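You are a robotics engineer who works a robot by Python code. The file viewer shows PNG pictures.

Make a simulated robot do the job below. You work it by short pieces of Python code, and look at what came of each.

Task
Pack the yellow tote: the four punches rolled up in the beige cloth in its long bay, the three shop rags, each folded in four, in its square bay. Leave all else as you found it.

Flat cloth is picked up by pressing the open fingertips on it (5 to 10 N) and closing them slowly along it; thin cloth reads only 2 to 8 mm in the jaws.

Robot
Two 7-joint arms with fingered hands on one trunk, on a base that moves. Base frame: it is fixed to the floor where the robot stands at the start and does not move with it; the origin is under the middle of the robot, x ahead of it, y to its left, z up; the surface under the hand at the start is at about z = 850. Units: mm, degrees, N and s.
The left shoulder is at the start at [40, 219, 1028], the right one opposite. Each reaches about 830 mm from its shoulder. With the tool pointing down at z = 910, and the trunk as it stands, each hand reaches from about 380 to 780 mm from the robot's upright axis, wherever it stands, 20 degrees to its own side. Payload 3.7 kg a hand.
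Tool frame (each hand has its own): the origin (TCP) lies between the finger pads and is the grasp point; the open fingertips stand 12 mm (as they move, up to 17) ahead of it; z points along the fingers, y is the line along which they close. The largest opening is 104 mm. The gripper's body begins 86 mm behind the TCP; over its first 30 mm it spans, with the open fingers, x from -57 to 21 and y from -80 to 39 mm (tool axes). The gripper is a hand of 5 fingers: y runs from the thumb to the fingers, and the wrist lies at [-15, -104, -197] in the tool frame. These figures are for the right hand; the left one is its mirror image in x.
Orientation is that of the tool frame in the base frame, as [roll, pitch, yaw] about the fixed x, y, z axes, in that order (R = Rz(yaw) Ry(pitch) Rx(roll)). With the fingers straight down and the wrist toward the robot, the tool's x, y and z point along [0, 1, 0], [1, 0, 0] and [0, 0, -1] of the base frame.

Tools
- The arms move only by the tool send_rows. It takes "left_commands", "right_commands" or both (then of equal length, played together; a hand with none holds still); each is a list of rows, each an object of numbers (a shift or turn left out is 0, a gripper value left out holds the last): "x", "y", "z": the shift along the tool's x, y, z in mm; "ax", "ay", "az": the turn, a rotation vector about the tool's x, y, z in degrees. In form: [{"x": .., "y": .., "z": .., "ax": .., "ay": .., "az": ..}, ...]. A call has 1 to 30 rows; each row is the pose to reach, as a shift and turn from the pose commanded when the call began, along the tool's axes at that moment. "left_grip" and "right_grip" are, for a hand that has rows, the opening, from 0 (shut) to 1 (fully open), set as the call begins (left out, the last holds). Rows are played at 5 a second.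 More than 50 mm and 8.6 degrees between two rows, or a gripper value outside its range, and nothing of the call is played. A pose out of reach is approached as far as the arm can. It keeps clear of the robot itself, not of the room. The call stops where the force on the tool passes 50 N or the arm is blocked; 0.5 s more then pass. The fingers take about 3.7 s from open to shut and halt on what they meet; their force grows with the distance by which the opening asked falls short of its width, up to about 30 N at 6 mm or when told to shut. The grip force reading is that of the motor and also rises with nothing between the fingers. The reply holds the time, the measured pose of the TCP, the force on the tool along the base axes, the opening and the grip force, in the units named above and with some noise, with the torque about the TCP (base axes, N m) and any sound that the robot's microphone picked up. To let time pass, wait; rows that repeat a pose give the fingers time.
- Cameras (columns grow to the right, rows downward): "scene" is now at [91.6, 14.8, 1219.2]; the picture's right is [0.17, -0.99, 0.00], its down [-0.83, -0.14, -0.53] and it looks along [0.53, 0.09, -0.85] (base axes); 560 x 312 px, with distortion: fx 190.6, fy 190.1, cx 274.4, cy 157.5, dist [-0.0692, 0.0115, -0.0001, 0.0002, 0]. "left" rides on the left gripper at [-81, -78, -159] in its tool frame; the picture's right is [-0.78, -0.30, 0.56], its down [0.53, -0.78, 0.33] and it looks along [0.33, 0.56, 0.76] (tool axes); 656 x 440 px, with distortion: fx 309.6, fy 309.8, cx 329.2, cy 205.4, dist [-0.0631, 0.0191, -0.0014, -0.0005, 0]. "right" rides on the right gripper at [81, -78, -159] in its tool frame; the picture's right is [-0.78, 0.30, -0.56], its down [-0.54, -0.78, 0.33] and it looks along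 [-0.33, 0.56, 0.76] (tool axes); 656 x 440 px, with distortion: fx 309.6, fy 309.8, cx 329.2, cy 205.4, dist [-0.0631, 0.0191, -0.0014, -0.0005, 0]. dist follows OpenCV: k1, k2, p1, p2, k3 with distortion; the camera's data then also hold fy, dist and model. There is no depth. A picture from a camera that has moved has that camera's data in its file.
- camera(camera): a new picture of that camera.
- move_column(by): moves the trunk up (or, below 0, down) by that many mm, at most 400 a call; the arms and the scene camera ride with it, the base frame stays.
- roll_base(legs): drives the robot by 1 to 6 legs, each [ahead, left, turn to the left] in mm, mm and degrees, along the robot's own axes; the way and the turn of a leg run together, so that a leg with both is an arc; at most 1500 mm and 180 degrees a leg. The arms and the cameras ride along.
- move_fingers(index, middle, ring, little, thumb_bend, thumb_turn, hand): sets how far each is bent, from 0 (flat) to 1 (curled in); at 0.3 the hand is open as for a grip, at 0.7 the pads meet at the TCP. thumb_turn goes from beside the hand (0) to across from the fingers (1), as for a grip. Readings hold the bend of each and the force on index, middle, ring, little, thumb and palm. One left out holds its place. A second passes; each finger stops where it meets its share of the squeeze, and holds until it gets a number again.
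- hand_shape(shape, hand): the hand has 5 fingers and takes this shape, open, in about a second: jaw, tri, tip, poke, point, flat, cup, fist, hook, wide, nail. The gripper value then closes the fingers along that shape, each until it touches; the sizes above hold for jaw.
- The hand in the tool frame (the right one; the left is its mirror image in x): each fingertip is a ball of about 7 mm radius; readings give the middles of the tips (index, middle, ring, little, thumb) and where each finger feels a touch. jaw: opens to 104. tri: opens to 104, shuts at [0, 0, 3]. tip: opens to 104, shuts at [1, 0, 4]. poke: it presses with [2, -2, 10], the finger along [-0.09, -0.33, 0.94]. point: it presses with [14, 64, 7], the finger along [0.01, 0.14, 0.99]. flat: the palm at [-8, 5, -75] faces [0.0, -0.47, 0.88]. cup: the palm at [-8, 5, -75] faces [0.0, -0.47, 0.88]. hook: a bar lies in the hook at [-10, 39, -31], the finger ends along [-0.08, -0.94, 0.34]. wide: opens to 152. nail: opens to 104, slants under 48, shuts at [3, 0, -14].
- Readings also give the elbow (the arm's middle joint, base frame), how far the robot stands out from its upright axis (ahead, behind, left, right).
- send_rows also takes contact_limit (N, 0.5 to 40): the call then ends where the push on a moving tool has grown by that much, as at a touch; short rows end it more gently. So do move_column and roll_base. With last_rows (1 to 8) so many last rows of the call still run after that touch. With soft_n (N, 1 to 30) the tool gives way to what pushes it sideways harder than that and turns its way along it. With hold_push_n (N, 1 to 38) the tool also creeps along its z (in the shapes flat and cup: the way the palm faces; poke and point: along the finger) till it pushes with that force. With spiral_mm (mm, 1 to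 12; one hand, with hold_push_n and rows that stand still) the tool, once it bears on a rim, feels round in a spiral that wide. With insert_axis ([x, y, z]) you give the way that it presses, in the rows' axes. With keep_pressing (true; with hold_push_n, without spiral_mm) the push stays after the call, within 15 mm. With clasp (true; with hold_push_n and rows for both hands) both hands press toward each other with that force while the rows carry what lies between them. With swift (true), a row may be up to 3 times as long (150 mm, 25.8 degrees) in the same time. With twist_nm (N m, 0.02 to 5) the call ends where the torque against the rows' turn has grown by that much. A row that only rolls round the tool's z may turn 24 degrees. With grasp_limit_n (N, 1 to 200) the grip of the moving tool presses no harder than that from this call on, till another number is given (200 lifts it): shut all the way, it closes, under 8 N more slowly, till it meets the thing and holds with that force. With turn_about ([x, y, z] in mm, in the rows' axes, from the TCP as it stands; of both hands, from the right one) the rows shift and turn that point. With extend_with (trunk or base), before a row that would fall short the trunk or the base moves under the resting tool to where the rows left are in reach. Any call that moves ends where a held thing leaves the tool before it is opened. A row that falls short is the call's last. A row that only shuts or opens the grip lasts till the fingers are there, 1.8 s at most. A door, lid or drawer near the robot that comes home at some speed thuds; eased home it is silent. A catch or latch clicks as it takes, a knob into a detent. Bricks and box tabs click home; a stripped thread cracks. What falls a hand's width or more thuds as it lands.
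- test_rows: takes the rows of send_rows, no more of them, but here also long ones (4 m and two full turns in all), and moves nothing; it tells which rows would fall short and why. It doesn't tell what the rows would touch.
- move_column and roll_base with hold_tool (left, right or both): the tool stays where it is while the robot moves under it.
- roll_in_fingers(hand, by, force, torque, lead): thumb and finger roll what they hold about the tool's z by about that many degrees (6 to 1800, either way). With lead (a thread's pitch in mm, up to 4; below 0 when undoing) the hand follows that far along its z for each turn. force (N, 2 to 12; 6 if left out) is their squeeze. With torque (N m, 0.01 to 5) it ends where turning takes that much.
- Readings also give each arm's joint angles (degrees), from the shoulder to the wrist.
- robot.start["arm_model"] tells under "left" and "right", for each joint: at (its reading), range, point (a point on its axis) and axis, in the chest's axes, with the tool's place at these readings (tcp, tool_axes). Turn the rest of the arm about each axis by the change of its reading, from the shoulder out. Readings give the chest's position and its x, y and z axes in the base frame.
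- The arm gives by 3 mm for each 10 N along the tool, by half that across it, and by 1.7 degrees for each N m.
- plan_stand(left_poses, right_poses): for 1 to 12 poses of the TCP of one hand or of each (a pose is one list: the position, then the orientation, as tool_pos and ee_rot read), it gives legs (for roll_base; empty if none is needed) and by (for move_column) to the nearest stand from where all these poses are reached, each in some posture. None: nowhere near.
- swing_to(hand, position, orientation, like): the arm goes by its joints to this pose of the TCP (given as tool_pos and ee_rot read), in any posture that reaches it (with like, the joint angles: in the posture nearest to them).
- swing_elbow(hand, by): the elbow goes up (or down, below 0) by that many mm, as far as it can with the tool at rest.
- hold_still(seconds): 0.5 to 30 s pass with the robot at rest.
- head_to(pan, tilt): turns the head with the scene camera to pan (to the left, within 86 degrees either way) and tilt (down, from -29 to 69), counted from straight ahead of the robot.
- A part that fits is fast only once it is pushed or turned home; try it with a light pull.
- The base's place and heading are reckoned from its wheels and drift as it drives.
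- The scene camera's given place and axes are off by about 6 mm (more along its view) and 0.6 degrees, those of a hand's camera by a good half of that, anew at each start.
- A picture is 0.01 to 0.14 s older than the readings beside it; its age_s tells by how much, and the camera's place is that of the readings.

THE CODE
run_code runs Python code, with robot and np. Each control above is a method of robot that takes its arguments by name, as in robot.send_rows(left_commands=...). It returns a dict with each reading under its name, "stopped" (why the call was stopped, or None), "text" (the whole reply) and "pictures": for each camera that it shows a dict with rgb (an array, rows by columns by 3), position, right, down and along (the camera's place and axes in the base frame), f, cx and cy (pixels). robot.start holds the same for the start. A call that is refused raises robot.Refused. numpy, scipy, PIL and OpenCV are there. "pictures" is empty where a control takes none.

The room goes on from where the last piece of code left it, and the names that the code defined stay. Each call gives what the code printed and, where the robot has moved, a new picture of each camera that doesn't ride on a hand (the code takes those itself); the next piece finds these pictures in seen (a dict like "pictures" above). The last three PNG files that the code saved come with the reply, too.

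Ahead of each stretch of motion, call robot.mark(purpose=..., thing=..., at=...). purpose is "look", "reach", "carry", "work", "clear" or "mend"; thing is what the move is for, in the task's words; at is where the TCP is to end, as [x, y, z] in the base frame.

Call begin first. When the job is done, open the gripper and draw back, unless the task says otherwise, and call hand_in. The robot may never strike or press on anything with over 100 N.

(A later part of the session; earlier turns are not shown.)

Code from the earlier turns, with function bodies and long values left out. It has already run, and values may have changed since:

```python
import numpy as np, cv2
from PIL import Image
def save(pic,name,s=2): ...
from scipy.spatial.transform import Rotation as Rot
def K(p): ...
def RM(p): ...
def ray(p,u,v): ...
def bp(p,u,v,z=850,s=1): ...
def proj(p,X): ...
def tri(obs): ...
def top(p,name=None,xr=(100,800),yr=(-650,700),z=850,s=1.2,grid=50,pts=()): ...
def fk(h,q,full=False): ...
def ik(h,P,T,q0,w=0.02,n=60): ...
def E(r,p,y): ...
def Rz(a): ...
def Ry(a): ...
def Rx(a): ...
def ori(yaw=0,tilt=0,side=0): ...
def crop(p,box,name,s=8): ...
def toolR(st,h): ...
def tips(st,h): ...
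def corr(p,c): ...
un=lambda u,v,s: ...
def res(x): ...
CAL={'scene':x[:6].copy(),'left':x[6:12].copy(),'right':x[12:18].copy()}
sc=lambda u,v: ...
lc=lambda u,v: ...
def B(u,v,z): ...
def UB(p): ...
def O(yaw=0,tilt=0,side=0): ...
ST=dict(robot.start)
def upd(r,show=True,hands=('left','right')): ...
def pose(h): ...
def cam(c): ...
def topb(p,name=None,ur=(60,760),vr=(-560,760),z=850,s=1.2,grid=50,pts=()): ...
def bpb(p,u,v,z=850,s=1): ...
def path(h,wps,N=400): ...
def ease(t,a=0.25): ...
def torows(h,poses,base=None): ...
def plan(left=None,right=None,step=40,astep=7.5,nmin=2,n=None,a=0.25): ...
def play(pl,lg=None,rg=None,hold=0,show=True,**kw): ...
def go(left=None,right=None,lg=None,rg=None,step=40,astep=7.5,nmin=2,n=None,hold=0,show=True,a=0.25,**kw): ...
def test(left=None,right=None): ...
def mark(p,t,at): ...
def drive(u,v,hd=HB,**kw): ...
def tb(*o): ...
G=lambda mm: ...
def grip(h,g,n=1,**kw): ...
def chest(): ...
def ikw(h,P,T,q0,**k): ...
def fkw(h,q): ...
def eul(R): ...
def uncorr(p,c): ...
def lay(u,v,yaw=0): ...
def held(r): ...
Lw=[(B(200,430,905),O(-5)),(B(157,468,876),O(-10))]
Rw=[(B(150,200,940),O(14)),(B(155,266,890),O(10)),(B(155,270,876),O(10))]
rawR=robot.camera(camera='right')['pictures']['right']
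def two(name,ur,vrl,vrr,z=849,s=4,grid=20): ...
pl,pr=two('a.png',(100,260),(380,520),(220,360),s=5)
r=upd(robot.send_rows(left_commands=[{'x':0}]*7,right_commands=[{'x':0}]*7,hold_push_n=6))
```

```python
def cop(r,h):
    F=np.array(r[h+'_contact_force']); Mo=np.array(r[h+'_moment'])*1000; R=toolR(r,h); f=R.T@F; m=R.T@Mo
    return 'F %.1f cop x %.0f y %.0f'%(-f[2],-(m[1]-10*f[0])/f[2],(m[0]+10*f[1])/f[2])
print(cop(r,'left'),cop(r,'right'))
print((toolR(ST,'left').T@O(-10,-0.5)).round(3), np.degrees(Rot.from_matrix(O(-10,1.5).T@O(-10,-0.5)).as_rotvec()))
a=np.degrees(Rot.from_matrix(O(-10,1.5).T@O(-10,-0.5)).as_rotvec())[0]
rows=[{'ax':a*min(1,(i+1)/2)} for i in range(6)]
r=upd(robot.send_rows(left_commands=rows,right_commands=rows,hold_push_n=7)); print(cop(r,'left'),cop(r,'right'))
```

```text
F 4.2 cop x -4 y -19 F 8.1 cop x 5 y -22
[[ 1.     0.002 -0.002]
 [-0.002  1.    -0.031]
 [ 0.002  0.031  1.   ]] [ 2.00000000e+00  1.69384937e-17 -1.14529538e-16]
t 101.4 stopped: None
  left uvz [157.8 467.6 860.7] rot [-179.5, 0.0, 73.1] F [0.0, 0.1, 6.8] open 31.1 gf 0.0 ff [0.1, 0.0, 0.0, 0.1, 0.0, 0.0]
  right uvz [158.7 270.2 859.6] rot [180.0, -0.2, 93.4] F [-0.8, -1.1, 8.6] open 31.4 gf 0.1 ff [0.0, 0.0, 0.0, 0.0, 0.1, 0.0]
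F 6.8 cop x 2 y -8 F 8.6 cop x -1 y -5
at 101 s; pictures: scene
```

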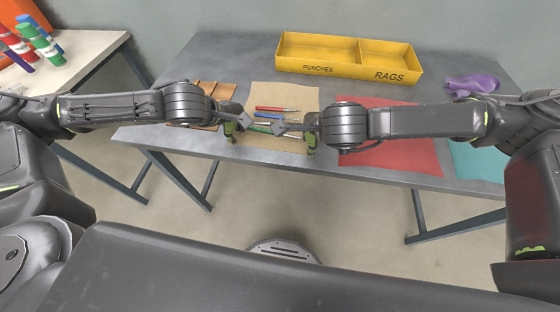

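```python
rows=[{'y':y} for y in (3,6,9,12,14,15,15,15,15,15)]
r=upd(robot.send_rows(left_commands=rows,right_commands=rows,left_grip=0,right_grip=0,hold_push_n=7,grasp_limit_n=25)); print(cop(r,'left'),cop(r,'right')); print(r['left_fingertips'],r['right_fingertips'])
pl=cam('left'); pr=cam('right'); save(pl,'l.png'); save(pr,'r.png')
```

```text
t 103.9 stopped: None
  left uvz [172.7 464.3 861.6] rot [-179.7, -0.1, 73.1] F [0.4, 0.0, 6.4] open 0.0 gf 25.2 ff [0.0, 0.0, 0.0, 0.0, 0.0, 0.0]
  right uvz [173.3 273.  859.7] rot [-179.9, -0.2, 93.4] F [-9.2, 0.8, 3.0] open 0.0 gf 25.2 ff [0.1, 0.1, 0.0, 0.1, 0.1, 0.1]
F 6.4 cop x 1 y 2 F 3.0 cop x -0 y 17
[[-9.6, 2.4, 3.9], [7.2, 3.2, 4.8], [25.1, -7.0, -63.0], [35.8, -7.0, -67.9], [0.3, -6.8, 4.0]] [[7.3, 2.4, 3.8], [-11.2, 1.3, 3.1], [-27.6, -0.7, -0.2], [-42.0, 0.9, -12.0], [0.2, -7.7, 3.1]]
at 105 s; pictures: scene, l.png, r.png
```

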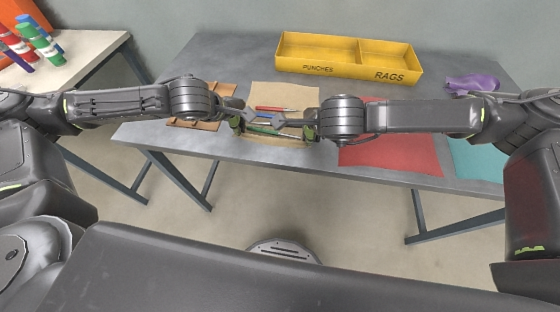

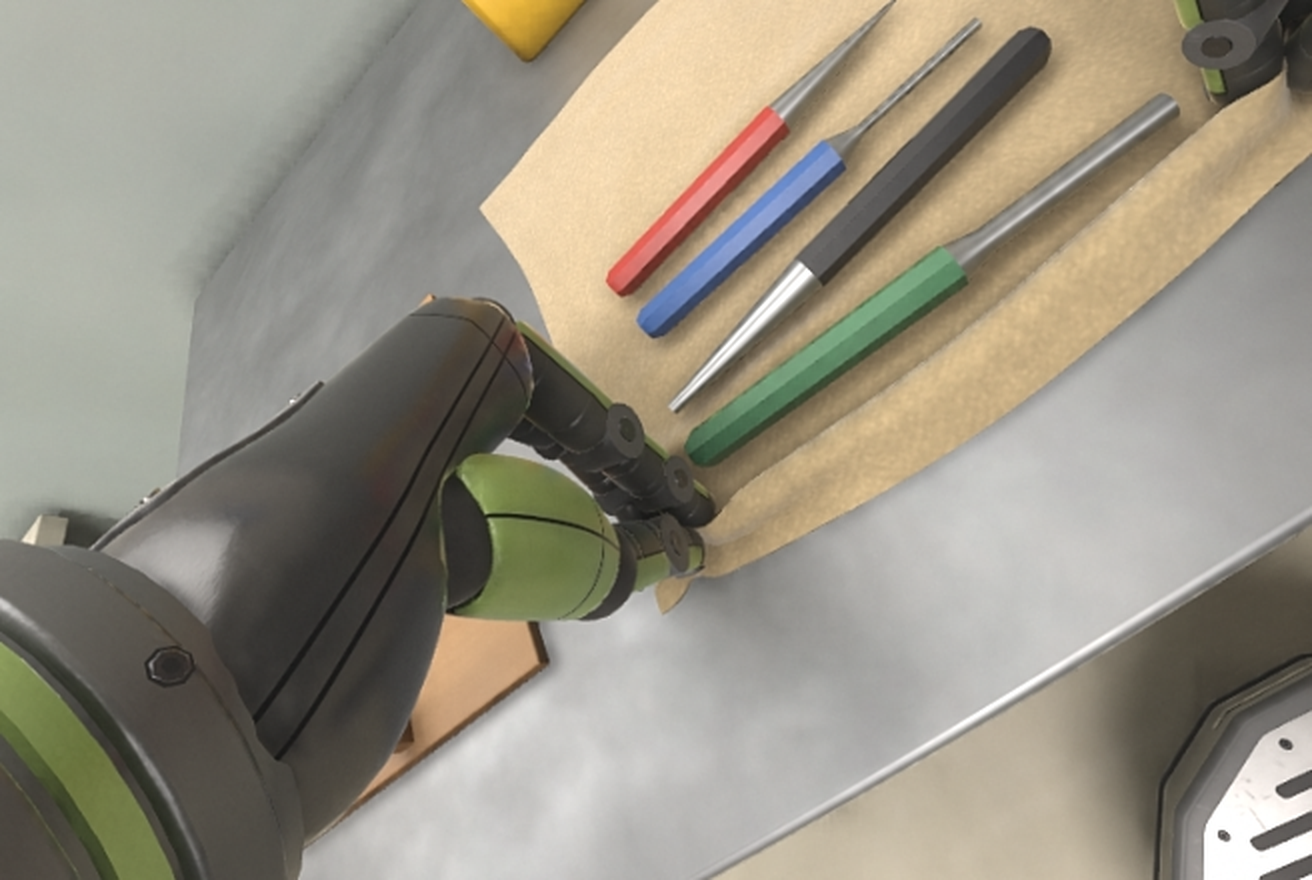

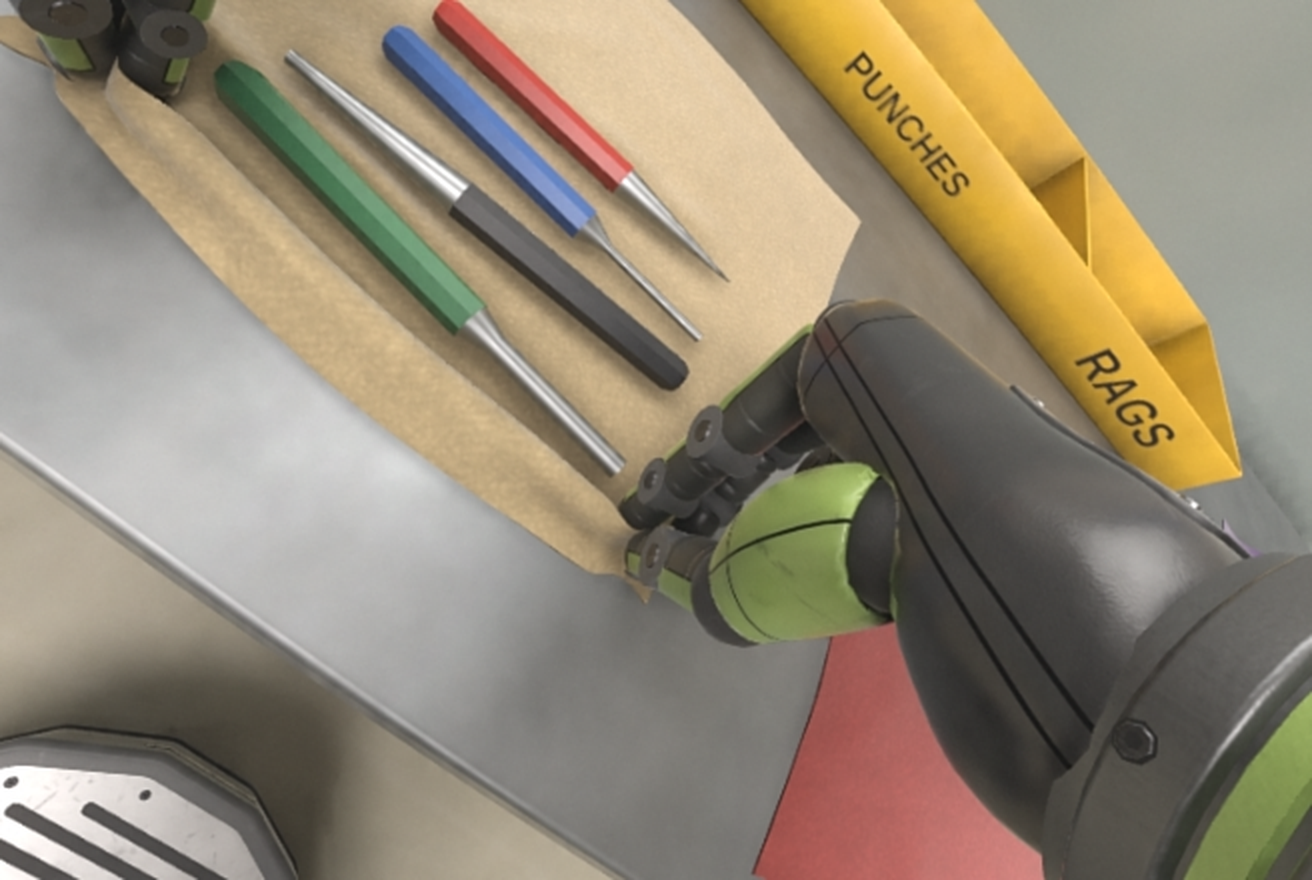

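```python
mark('work','beige cloth',B(300,466,872))
r=go([(B(178,465,876),O(-10,-2)),(B(200,466,890),O(-10,-6)),(B(235,466,892),O(-10,-12))],[(B(178,272,875),O(10,-2)),(B(200,271,889),O(10,-6)),(B(235,271,891),O(10,-12))],step=10)
pl=cam('left'); pr=cam('right'); save(pl,'l.png'); save(pr,'r.png')
```

```text
t 107.6 stopped: None
  left uvz [234.7 466.5 887.7] rot [-167.7, -0.2, 73.2] F [0.4, -0.8, 0.2] open 0.0 gf 25.7 ff [0.0, 0.0, 0.1, 0.0, 0.0, 0.1]
  right uvz [234.9 271.  887.4] rot [-167.8, 0.0, 93.3] F [-0.4, 0.8, 0.6] open 0.0 gf 24.9 ff [0.1, 0.0, 0.0, 0.0, 0.1, 0.0]
at 109 s; pictures: scene, l.png, r.png
```

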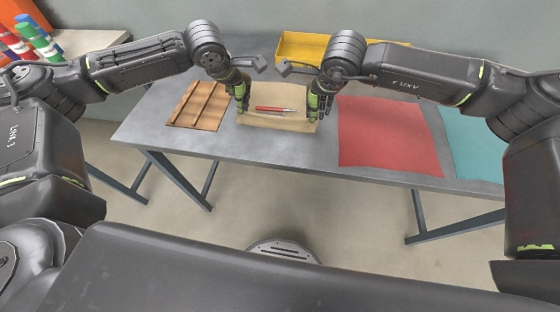

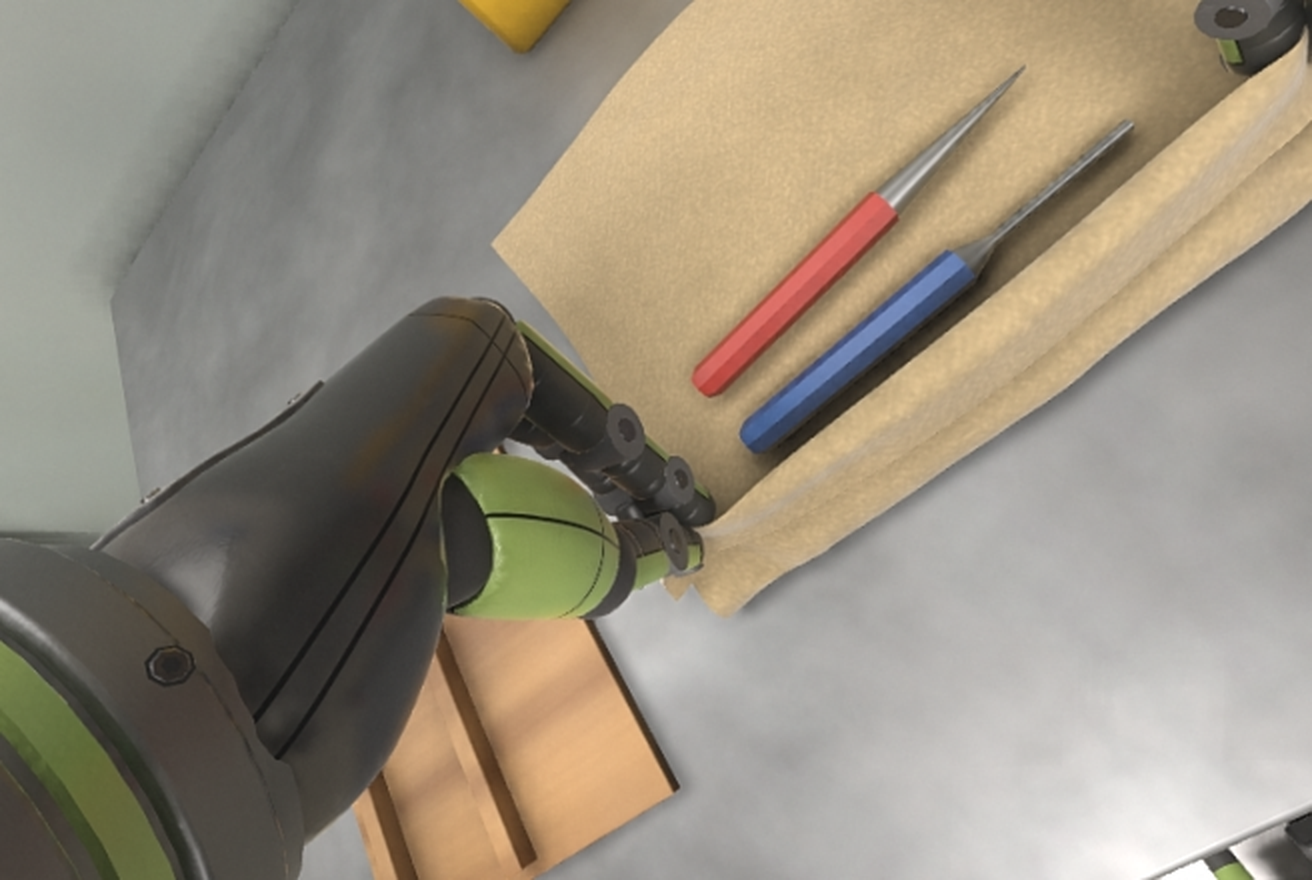

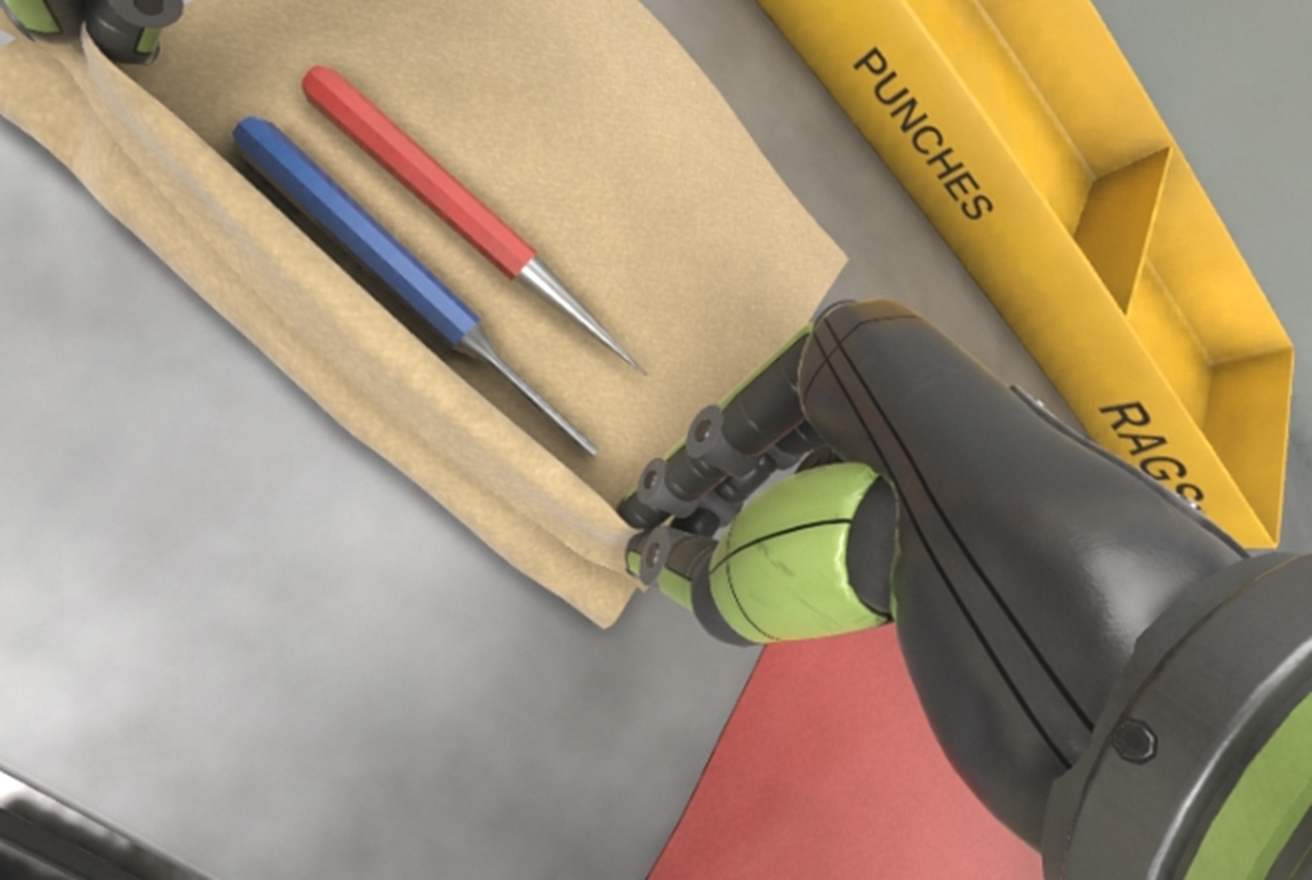

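```python
print('red',bpb(pl,706,383,856,2),bpb(pl,1023,67,856,2),'FL',bpb(pl,492,243,849,2),'R: red',bpb(pr,315,78,856,2),bpb(pr,645,374,856,2),'FR',bpb(pr,848,259,849,2))
r=go([(B(270,466,891),O(-10,-20)),(B(297,466,882),O(-10,-28))],[(B(270,271,890),O(10,-20)),(B(297,271,881),O(10,-28))],step=10)
pl=cam('left'); pr=cam('right'); save(pl,'l.png'); save(pr,'r.png'); print(r['left_joint angles'],r['right_joint angles'])
```

```text
red [275.6 435.1 856. ] [277.9 290.6 856. ] FL [416.7 476.  849. ] R: red [279.5 443.7 856. ] [286.3 297.3 856. ] FR [419.2 249.2 849. ]
t 114.9 stopped: None
  left uvz [296.8 466.1 882.1] rot [-152.1, 0.1, 73.3] F [0.7, -1.1, 0.0] open 0.0 gf 25.2 ff [0.0, 0.0, 0.1, 0.0, 0.1, 0.0]
  right uvz [296.7 270.8 881. ] rot [-151.9, 0.1, 93.2] F [-0.8, 1.9, 1.0] open 0.0 gf 24.7 ff [0.0, 0.1, 0.1, 0.0, 0.1, 0.0]
[89.0, 33.7, -86.8, 77.1, 83.4, -84.7, 34.1] [90.4, 10.6, -89.4, 64.5, -96.3, 84.3, -136.1]
at 115 s; pictures: scene, l.png, r.png
```

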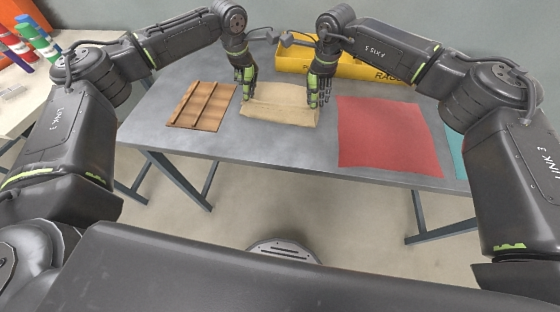

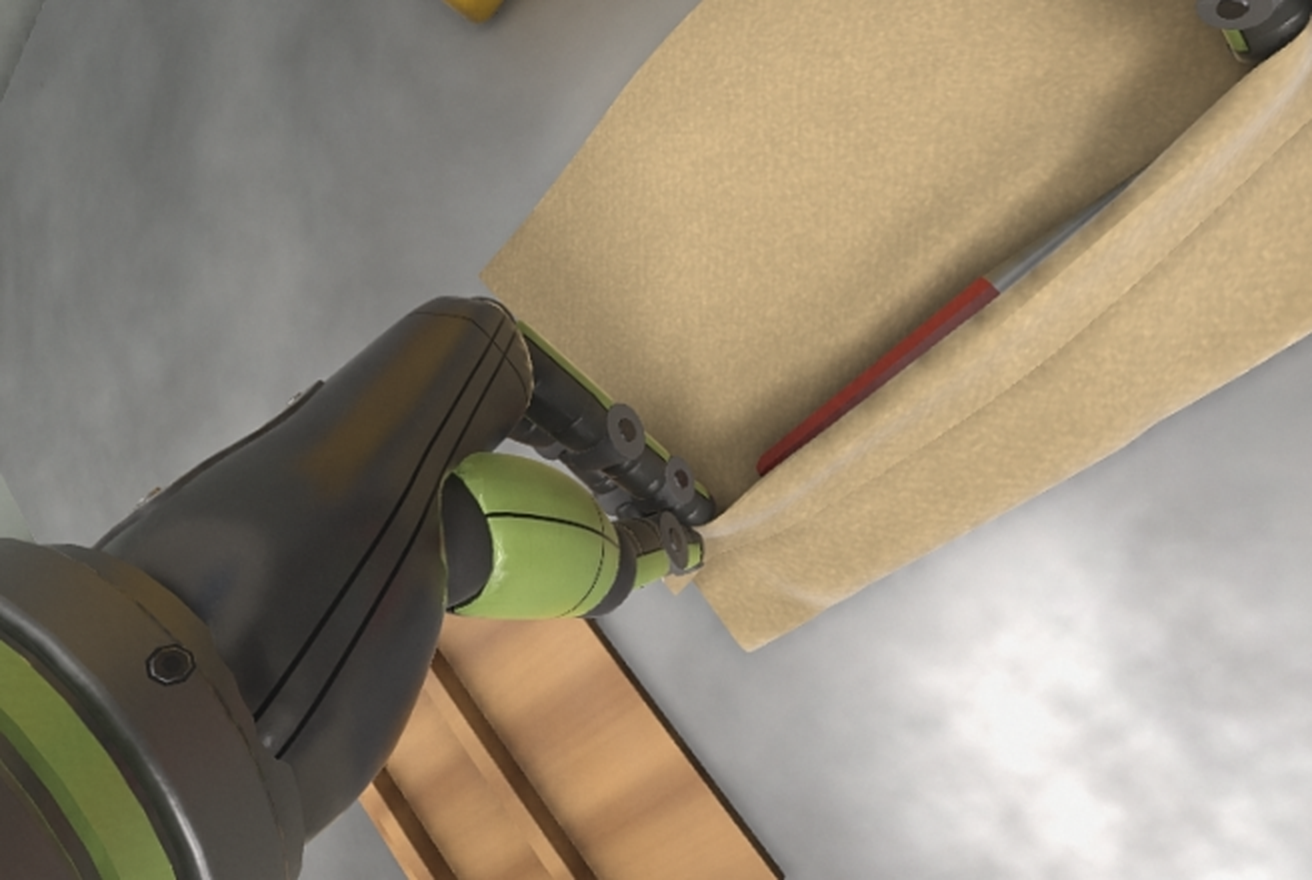

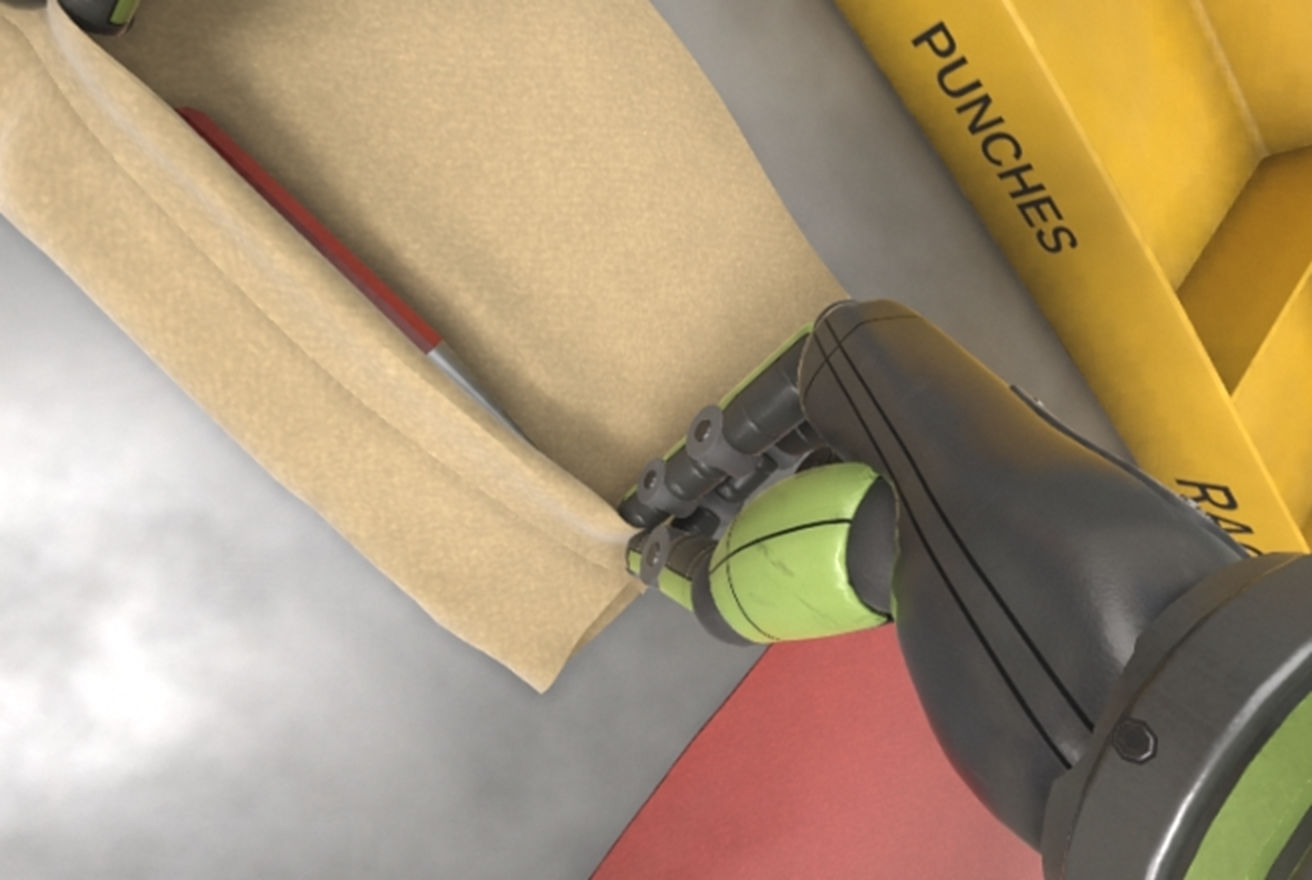

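```python
print('red far edge L',bpb(pl,760,461,858,2),bpb(pl,984,279,858,2),' R',bpb(pr,190,107,858,2),bpb(pr,441,340,858,2))
print('fold L',bpb(pl,749,652,856,2),bpb(pl,1130,440,856,2),' R',bpb(pr,543,693,856,2),bpb(pr,230,435,856,2))
print('FL',bpb(pl,480,276,849,2))
topb(pl,'a.png',ur=(200,440),vr=(230,500),z=865,s=4,grid=20); topb(pr,'b.png',ur=(200,440),vr=(230,500),z=865,s=4,grid=20)
```

```text
red far edge L [293.6 436.1 858. ] [289.1 349.8 858. ]  R [295.3 444.4 858. ] [294.7 355.8 858. ]
fold L [247.3 484.8 856. ] [228.9 353.1 856. ]  R [229.  252.2 856. ] [235.  378.9 856. ]
FL [422.5 473.  849. ]
at 115 s; pictures: a.png, b.png
```

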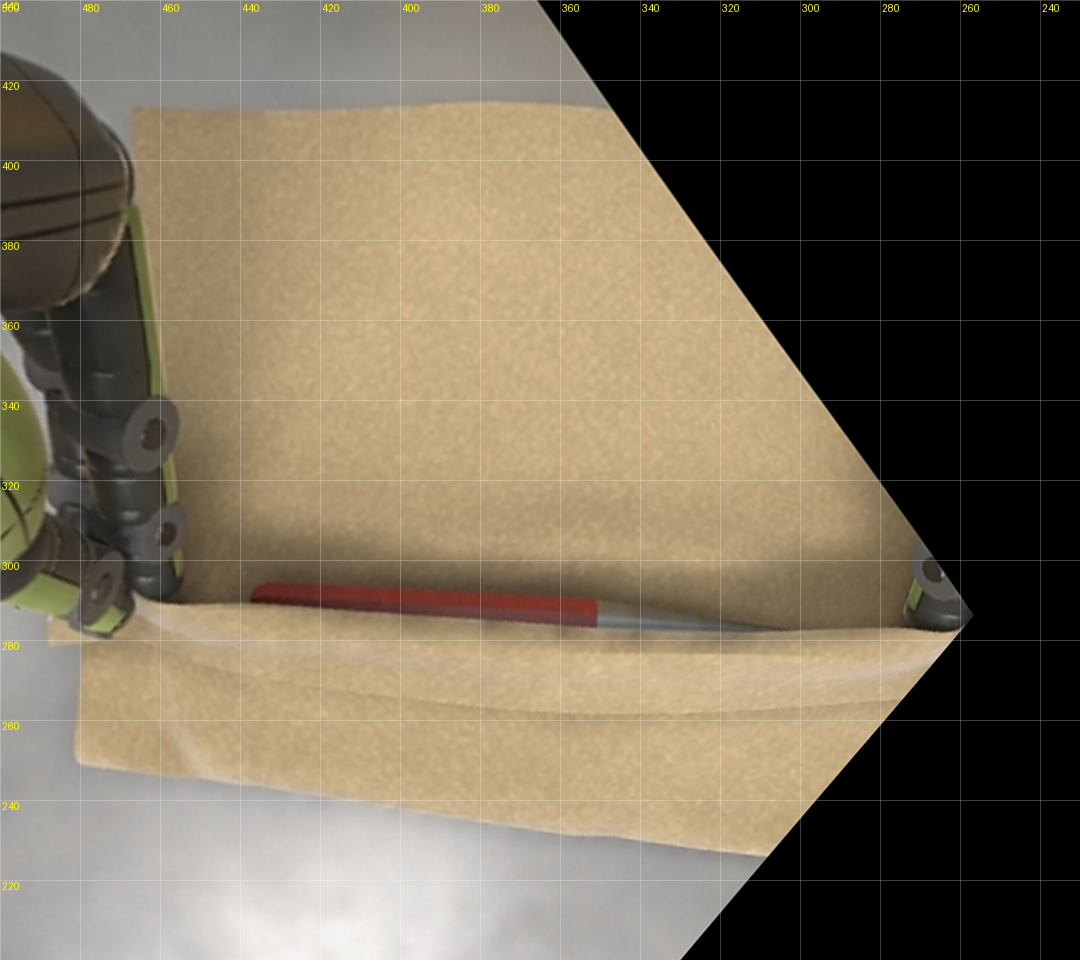

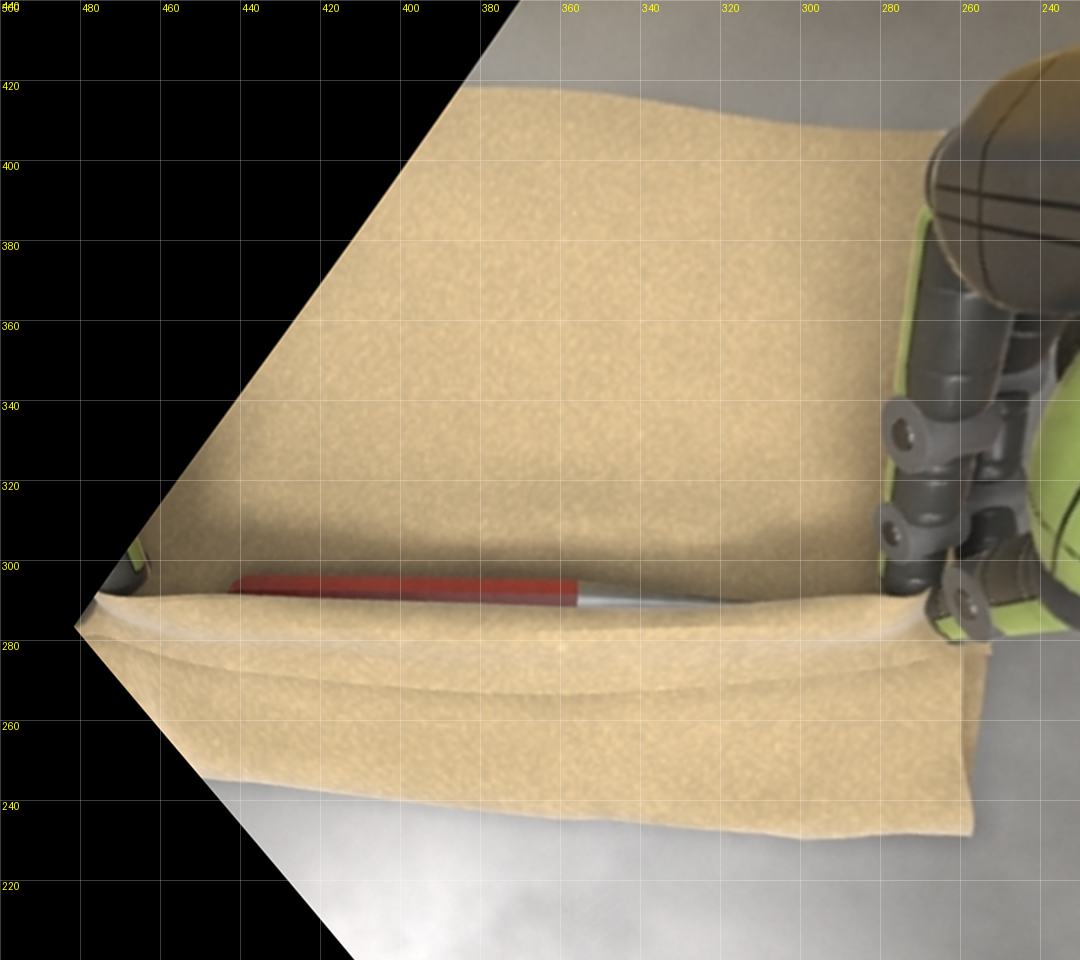

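```python
mark('work','beige cloth',B(318,466,865))
r=go([(B(314,466.5,876),O(-10,-30)),(B(320,467,865),O(-10,-30))],[(B(314,270,875),O(10,-30)),(B(320,269.5,864),O(10,-30))],step=7)
pl=cam('left'); pr=cam('right'); save(pl,'l.png'); save(pr,'r.png')
```

```text
t 116.5 stopped: None
  left uvz [320.7 466.5 865.6] rot [-150.0, 0.1, 73.4] F [0.2, -2.9, 0.7] open 0.0 gf 24.9 ff [0.0, 0.0, 0.1, 0.0, 0.0, 0.0]
  right uvz [320.1 269.9 864.7] rot [-150.0, 0.0, 93.4] F [-0.6, 3.7, 1.5] open 0.0 gf 25.5 ff [0.0, 0.0, 0.1, 0.0, 0.1, 0.0]
at 117 s; pictures: scene, l.png, r.png
```

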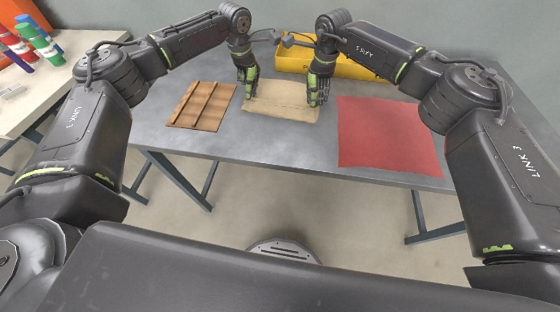

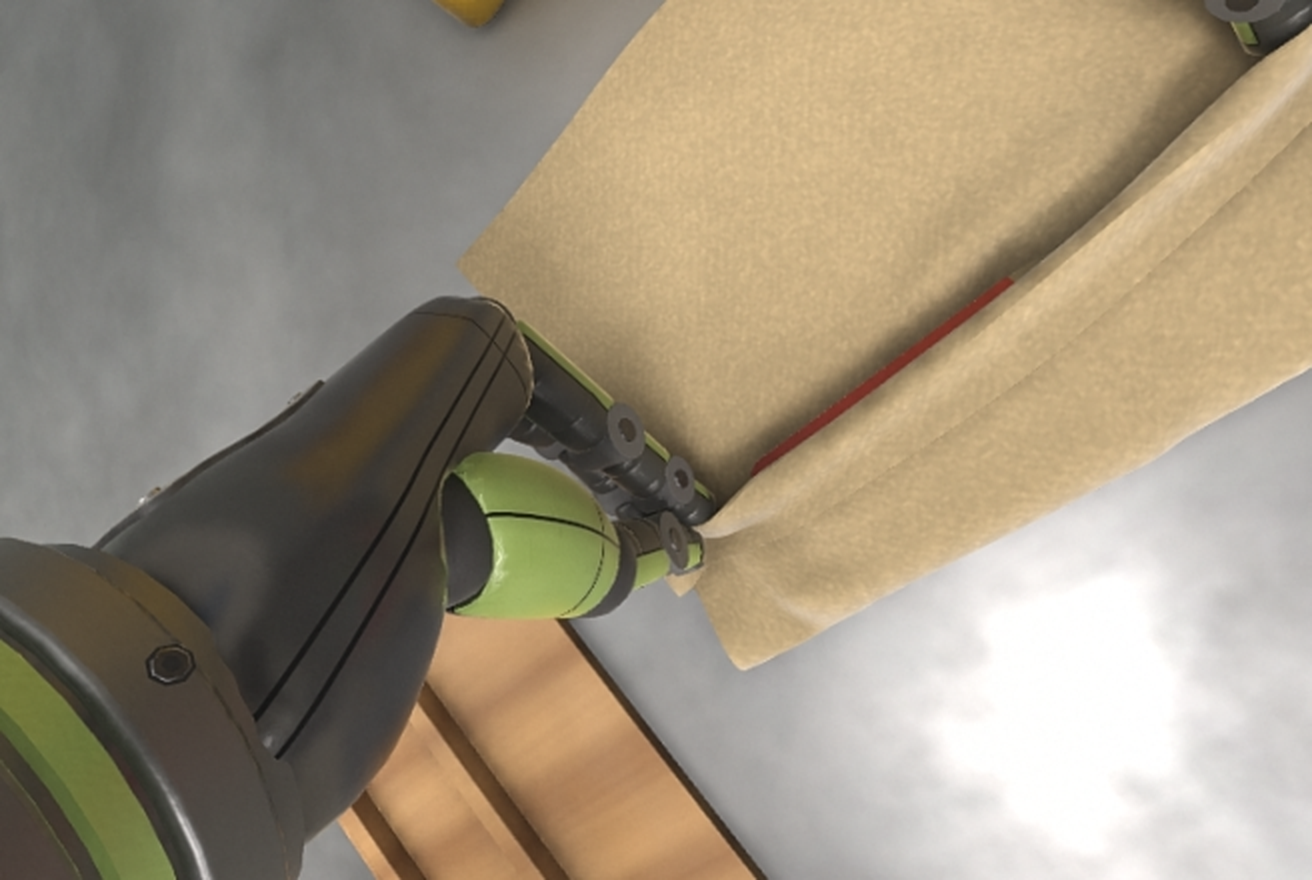

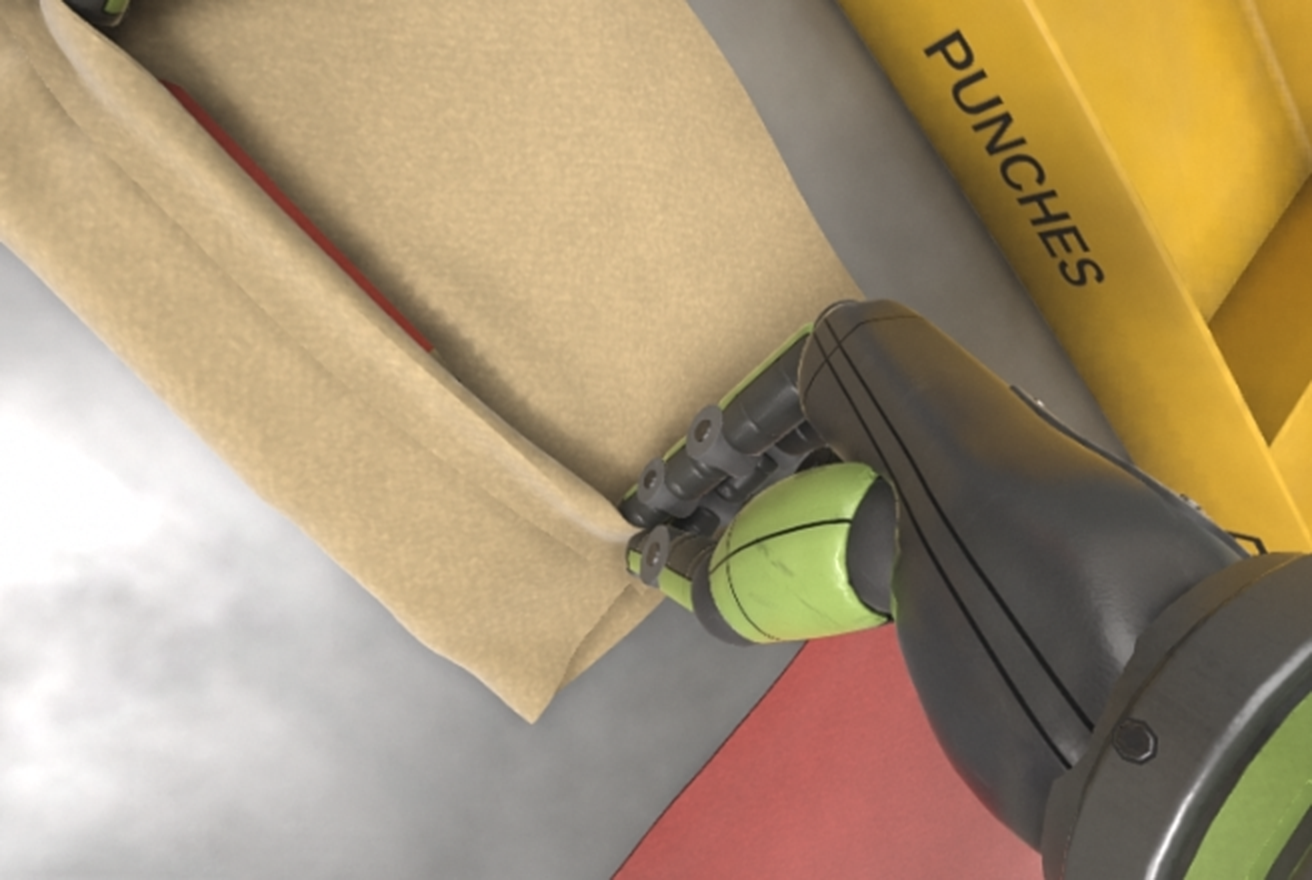

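```python
print('red far edge L',bpb(pl,756,465,859,2),bpb(pl,1008,279,859,2),' R',bpb(pr,170,82,859,2),bpb(pr,437,349,859,2))
print('fold L',bpb(pl,744,671,856,2),bpb(pl,1160,455,856,2),' R',bpb(pr,533,723,856,2),bpb(pr,200,437,856,2))
print('FL',bpb(pl,457,264,849,2))
topb(pl,'a.png',ur=(220,440),vr=(230,500),z=864,s=4,grid=20); topb(pr,'b.png',ur=(220,440),vr=(230,500),z=864,s=4,grid=20)
crop(cam('scene'),(225,70,335,135),'c.png',10)
```

```text
red far edge L [316.2 434.  859. ] [308.1 349.6 859. ]  R [317.8 442.2 859. ] [314. 354. 859.]
fold L [269.4 484.  856. ] [248.8 353.6 856. ]  R [246.4 253.8 856. ] [256.1 380.9 856. ]
FL [442.6 469.  849. ]
at 117 s; pictures: a.png, b.png, c.png
```

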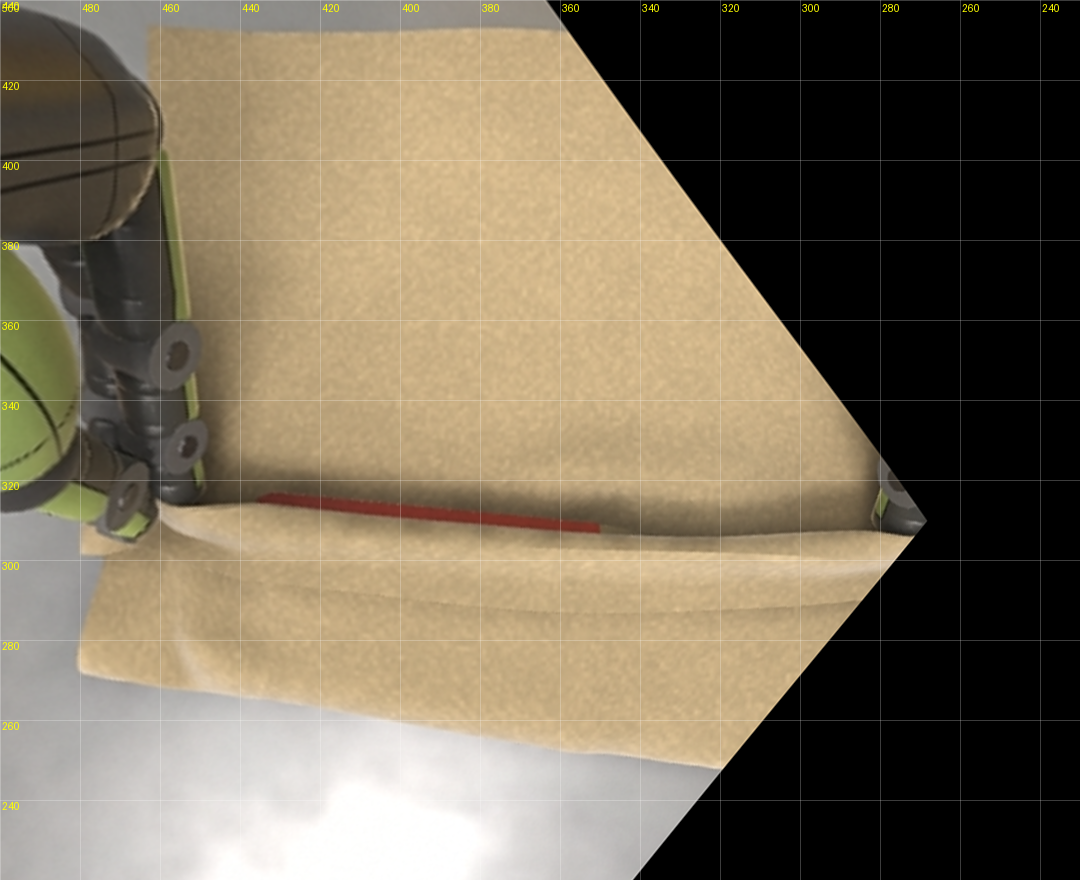

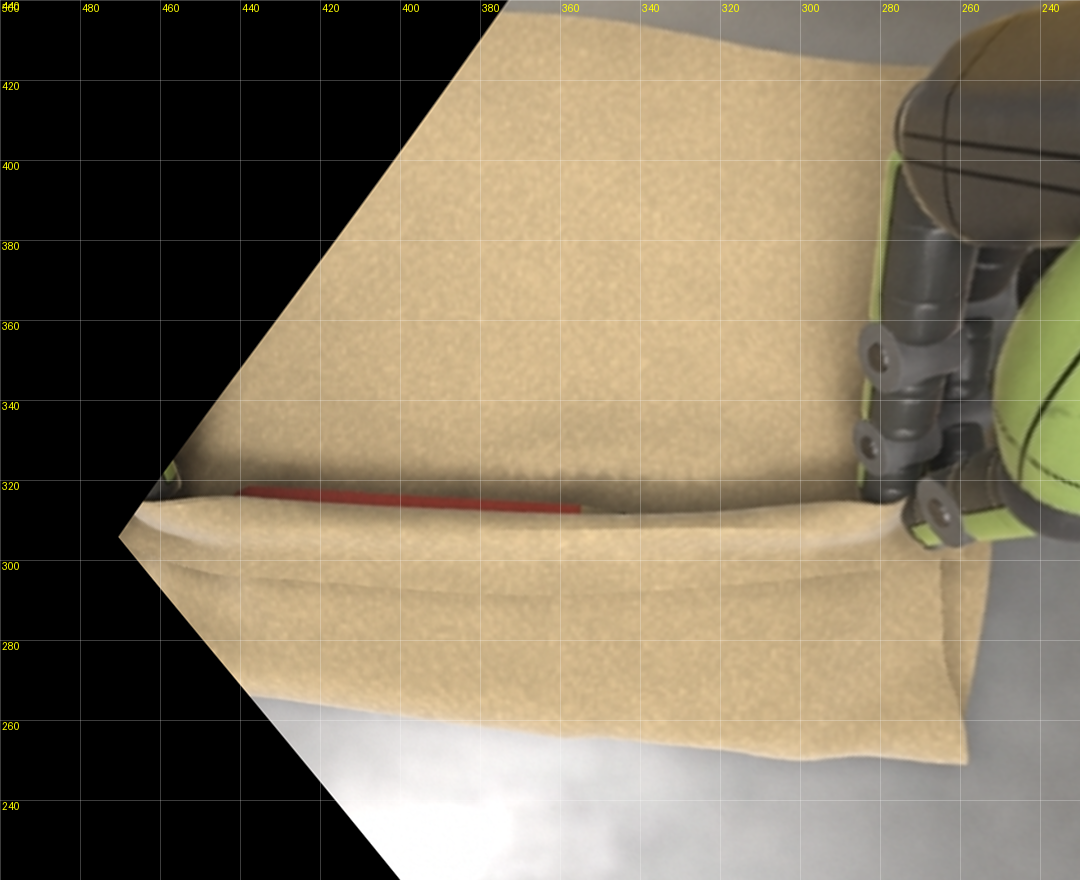

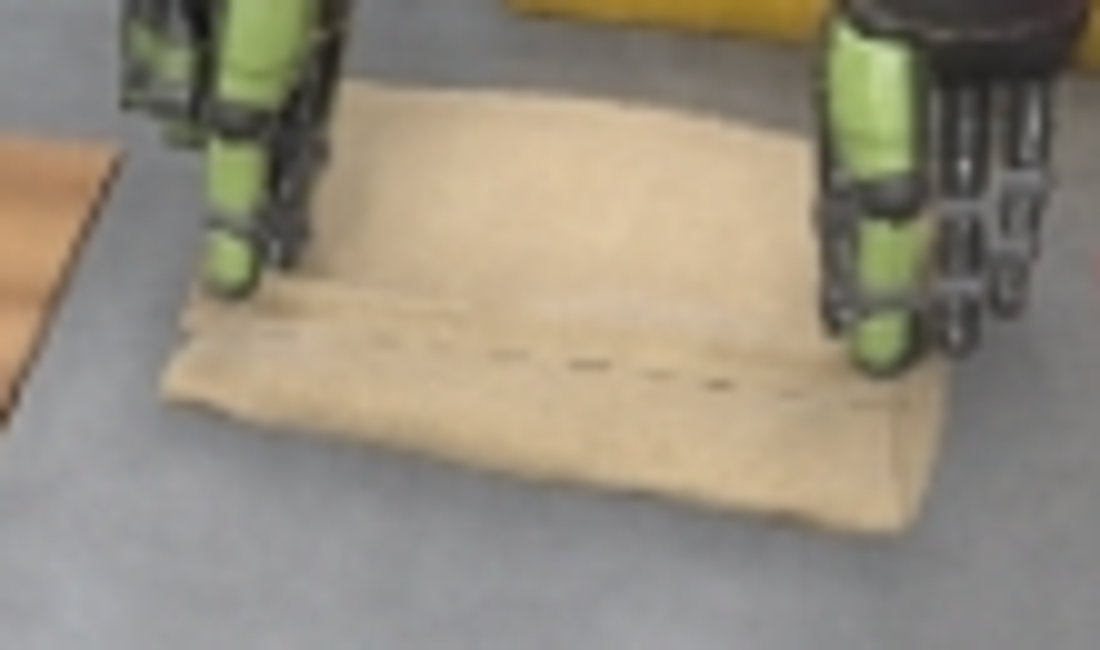

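```python
Lw=[(B(304,465.5,895),O(-10,-28)),(B(292,465.5,928),O(-10,-26)),(B(298,465.5,950),O(-10,-26))]
Rw=[(B(302,271,894),O(10,-28)),(B(286,271,927),O(10,-26)),(B(292,271,949),O(10,-26))]
test(Lw,Rw)
mark('work','beige cloth',B(298,465,950))
r=go(Lw,Rw,step=10)
pl=cam('left'); pr=cam('right'); save(pl,'l.png'); save(pr,'r.png')
```

```text
every row is in reach
left fingertips at the last pose, as now bent (base frame): [[347.0, 420.0, 945.0], [352.0, 436.0, 944.0], [380.0, 445.0, 1010.0], [384.0, 456.0, 1015.0], [343.0, 431.0, 949.0]]
right fingertips at the last pose, as now bent (base frame): [[322.0, 242.0, 944.0], [323.0, 224.0, 945.0], [323.0, 207.0, 949.0], [330.0, 193.0, 959.0], [314.0, 234.0, 949.0]]
t 119.6 stopped: None
  left uvz [297.2 466.6 949.1] rot [-154.0, -0.5, 73.6] F [1.1, -1.0, -0.8] open 0.0 gf 25.3 ff [0.0, 0.0, 0.0, 0.1, 0.0, 0.1]
  right uvz [292.6 270.8 948.3] rot [-154.2, 0.0, 93.1] F [-0.4, 1.2, 0.9] open 0.0 gf 25.2 ff [0.1, 0.0, 0.0, 0.1, 0.0, 0.0]
at 121 s; pictures: scene, l.png, r.png
```

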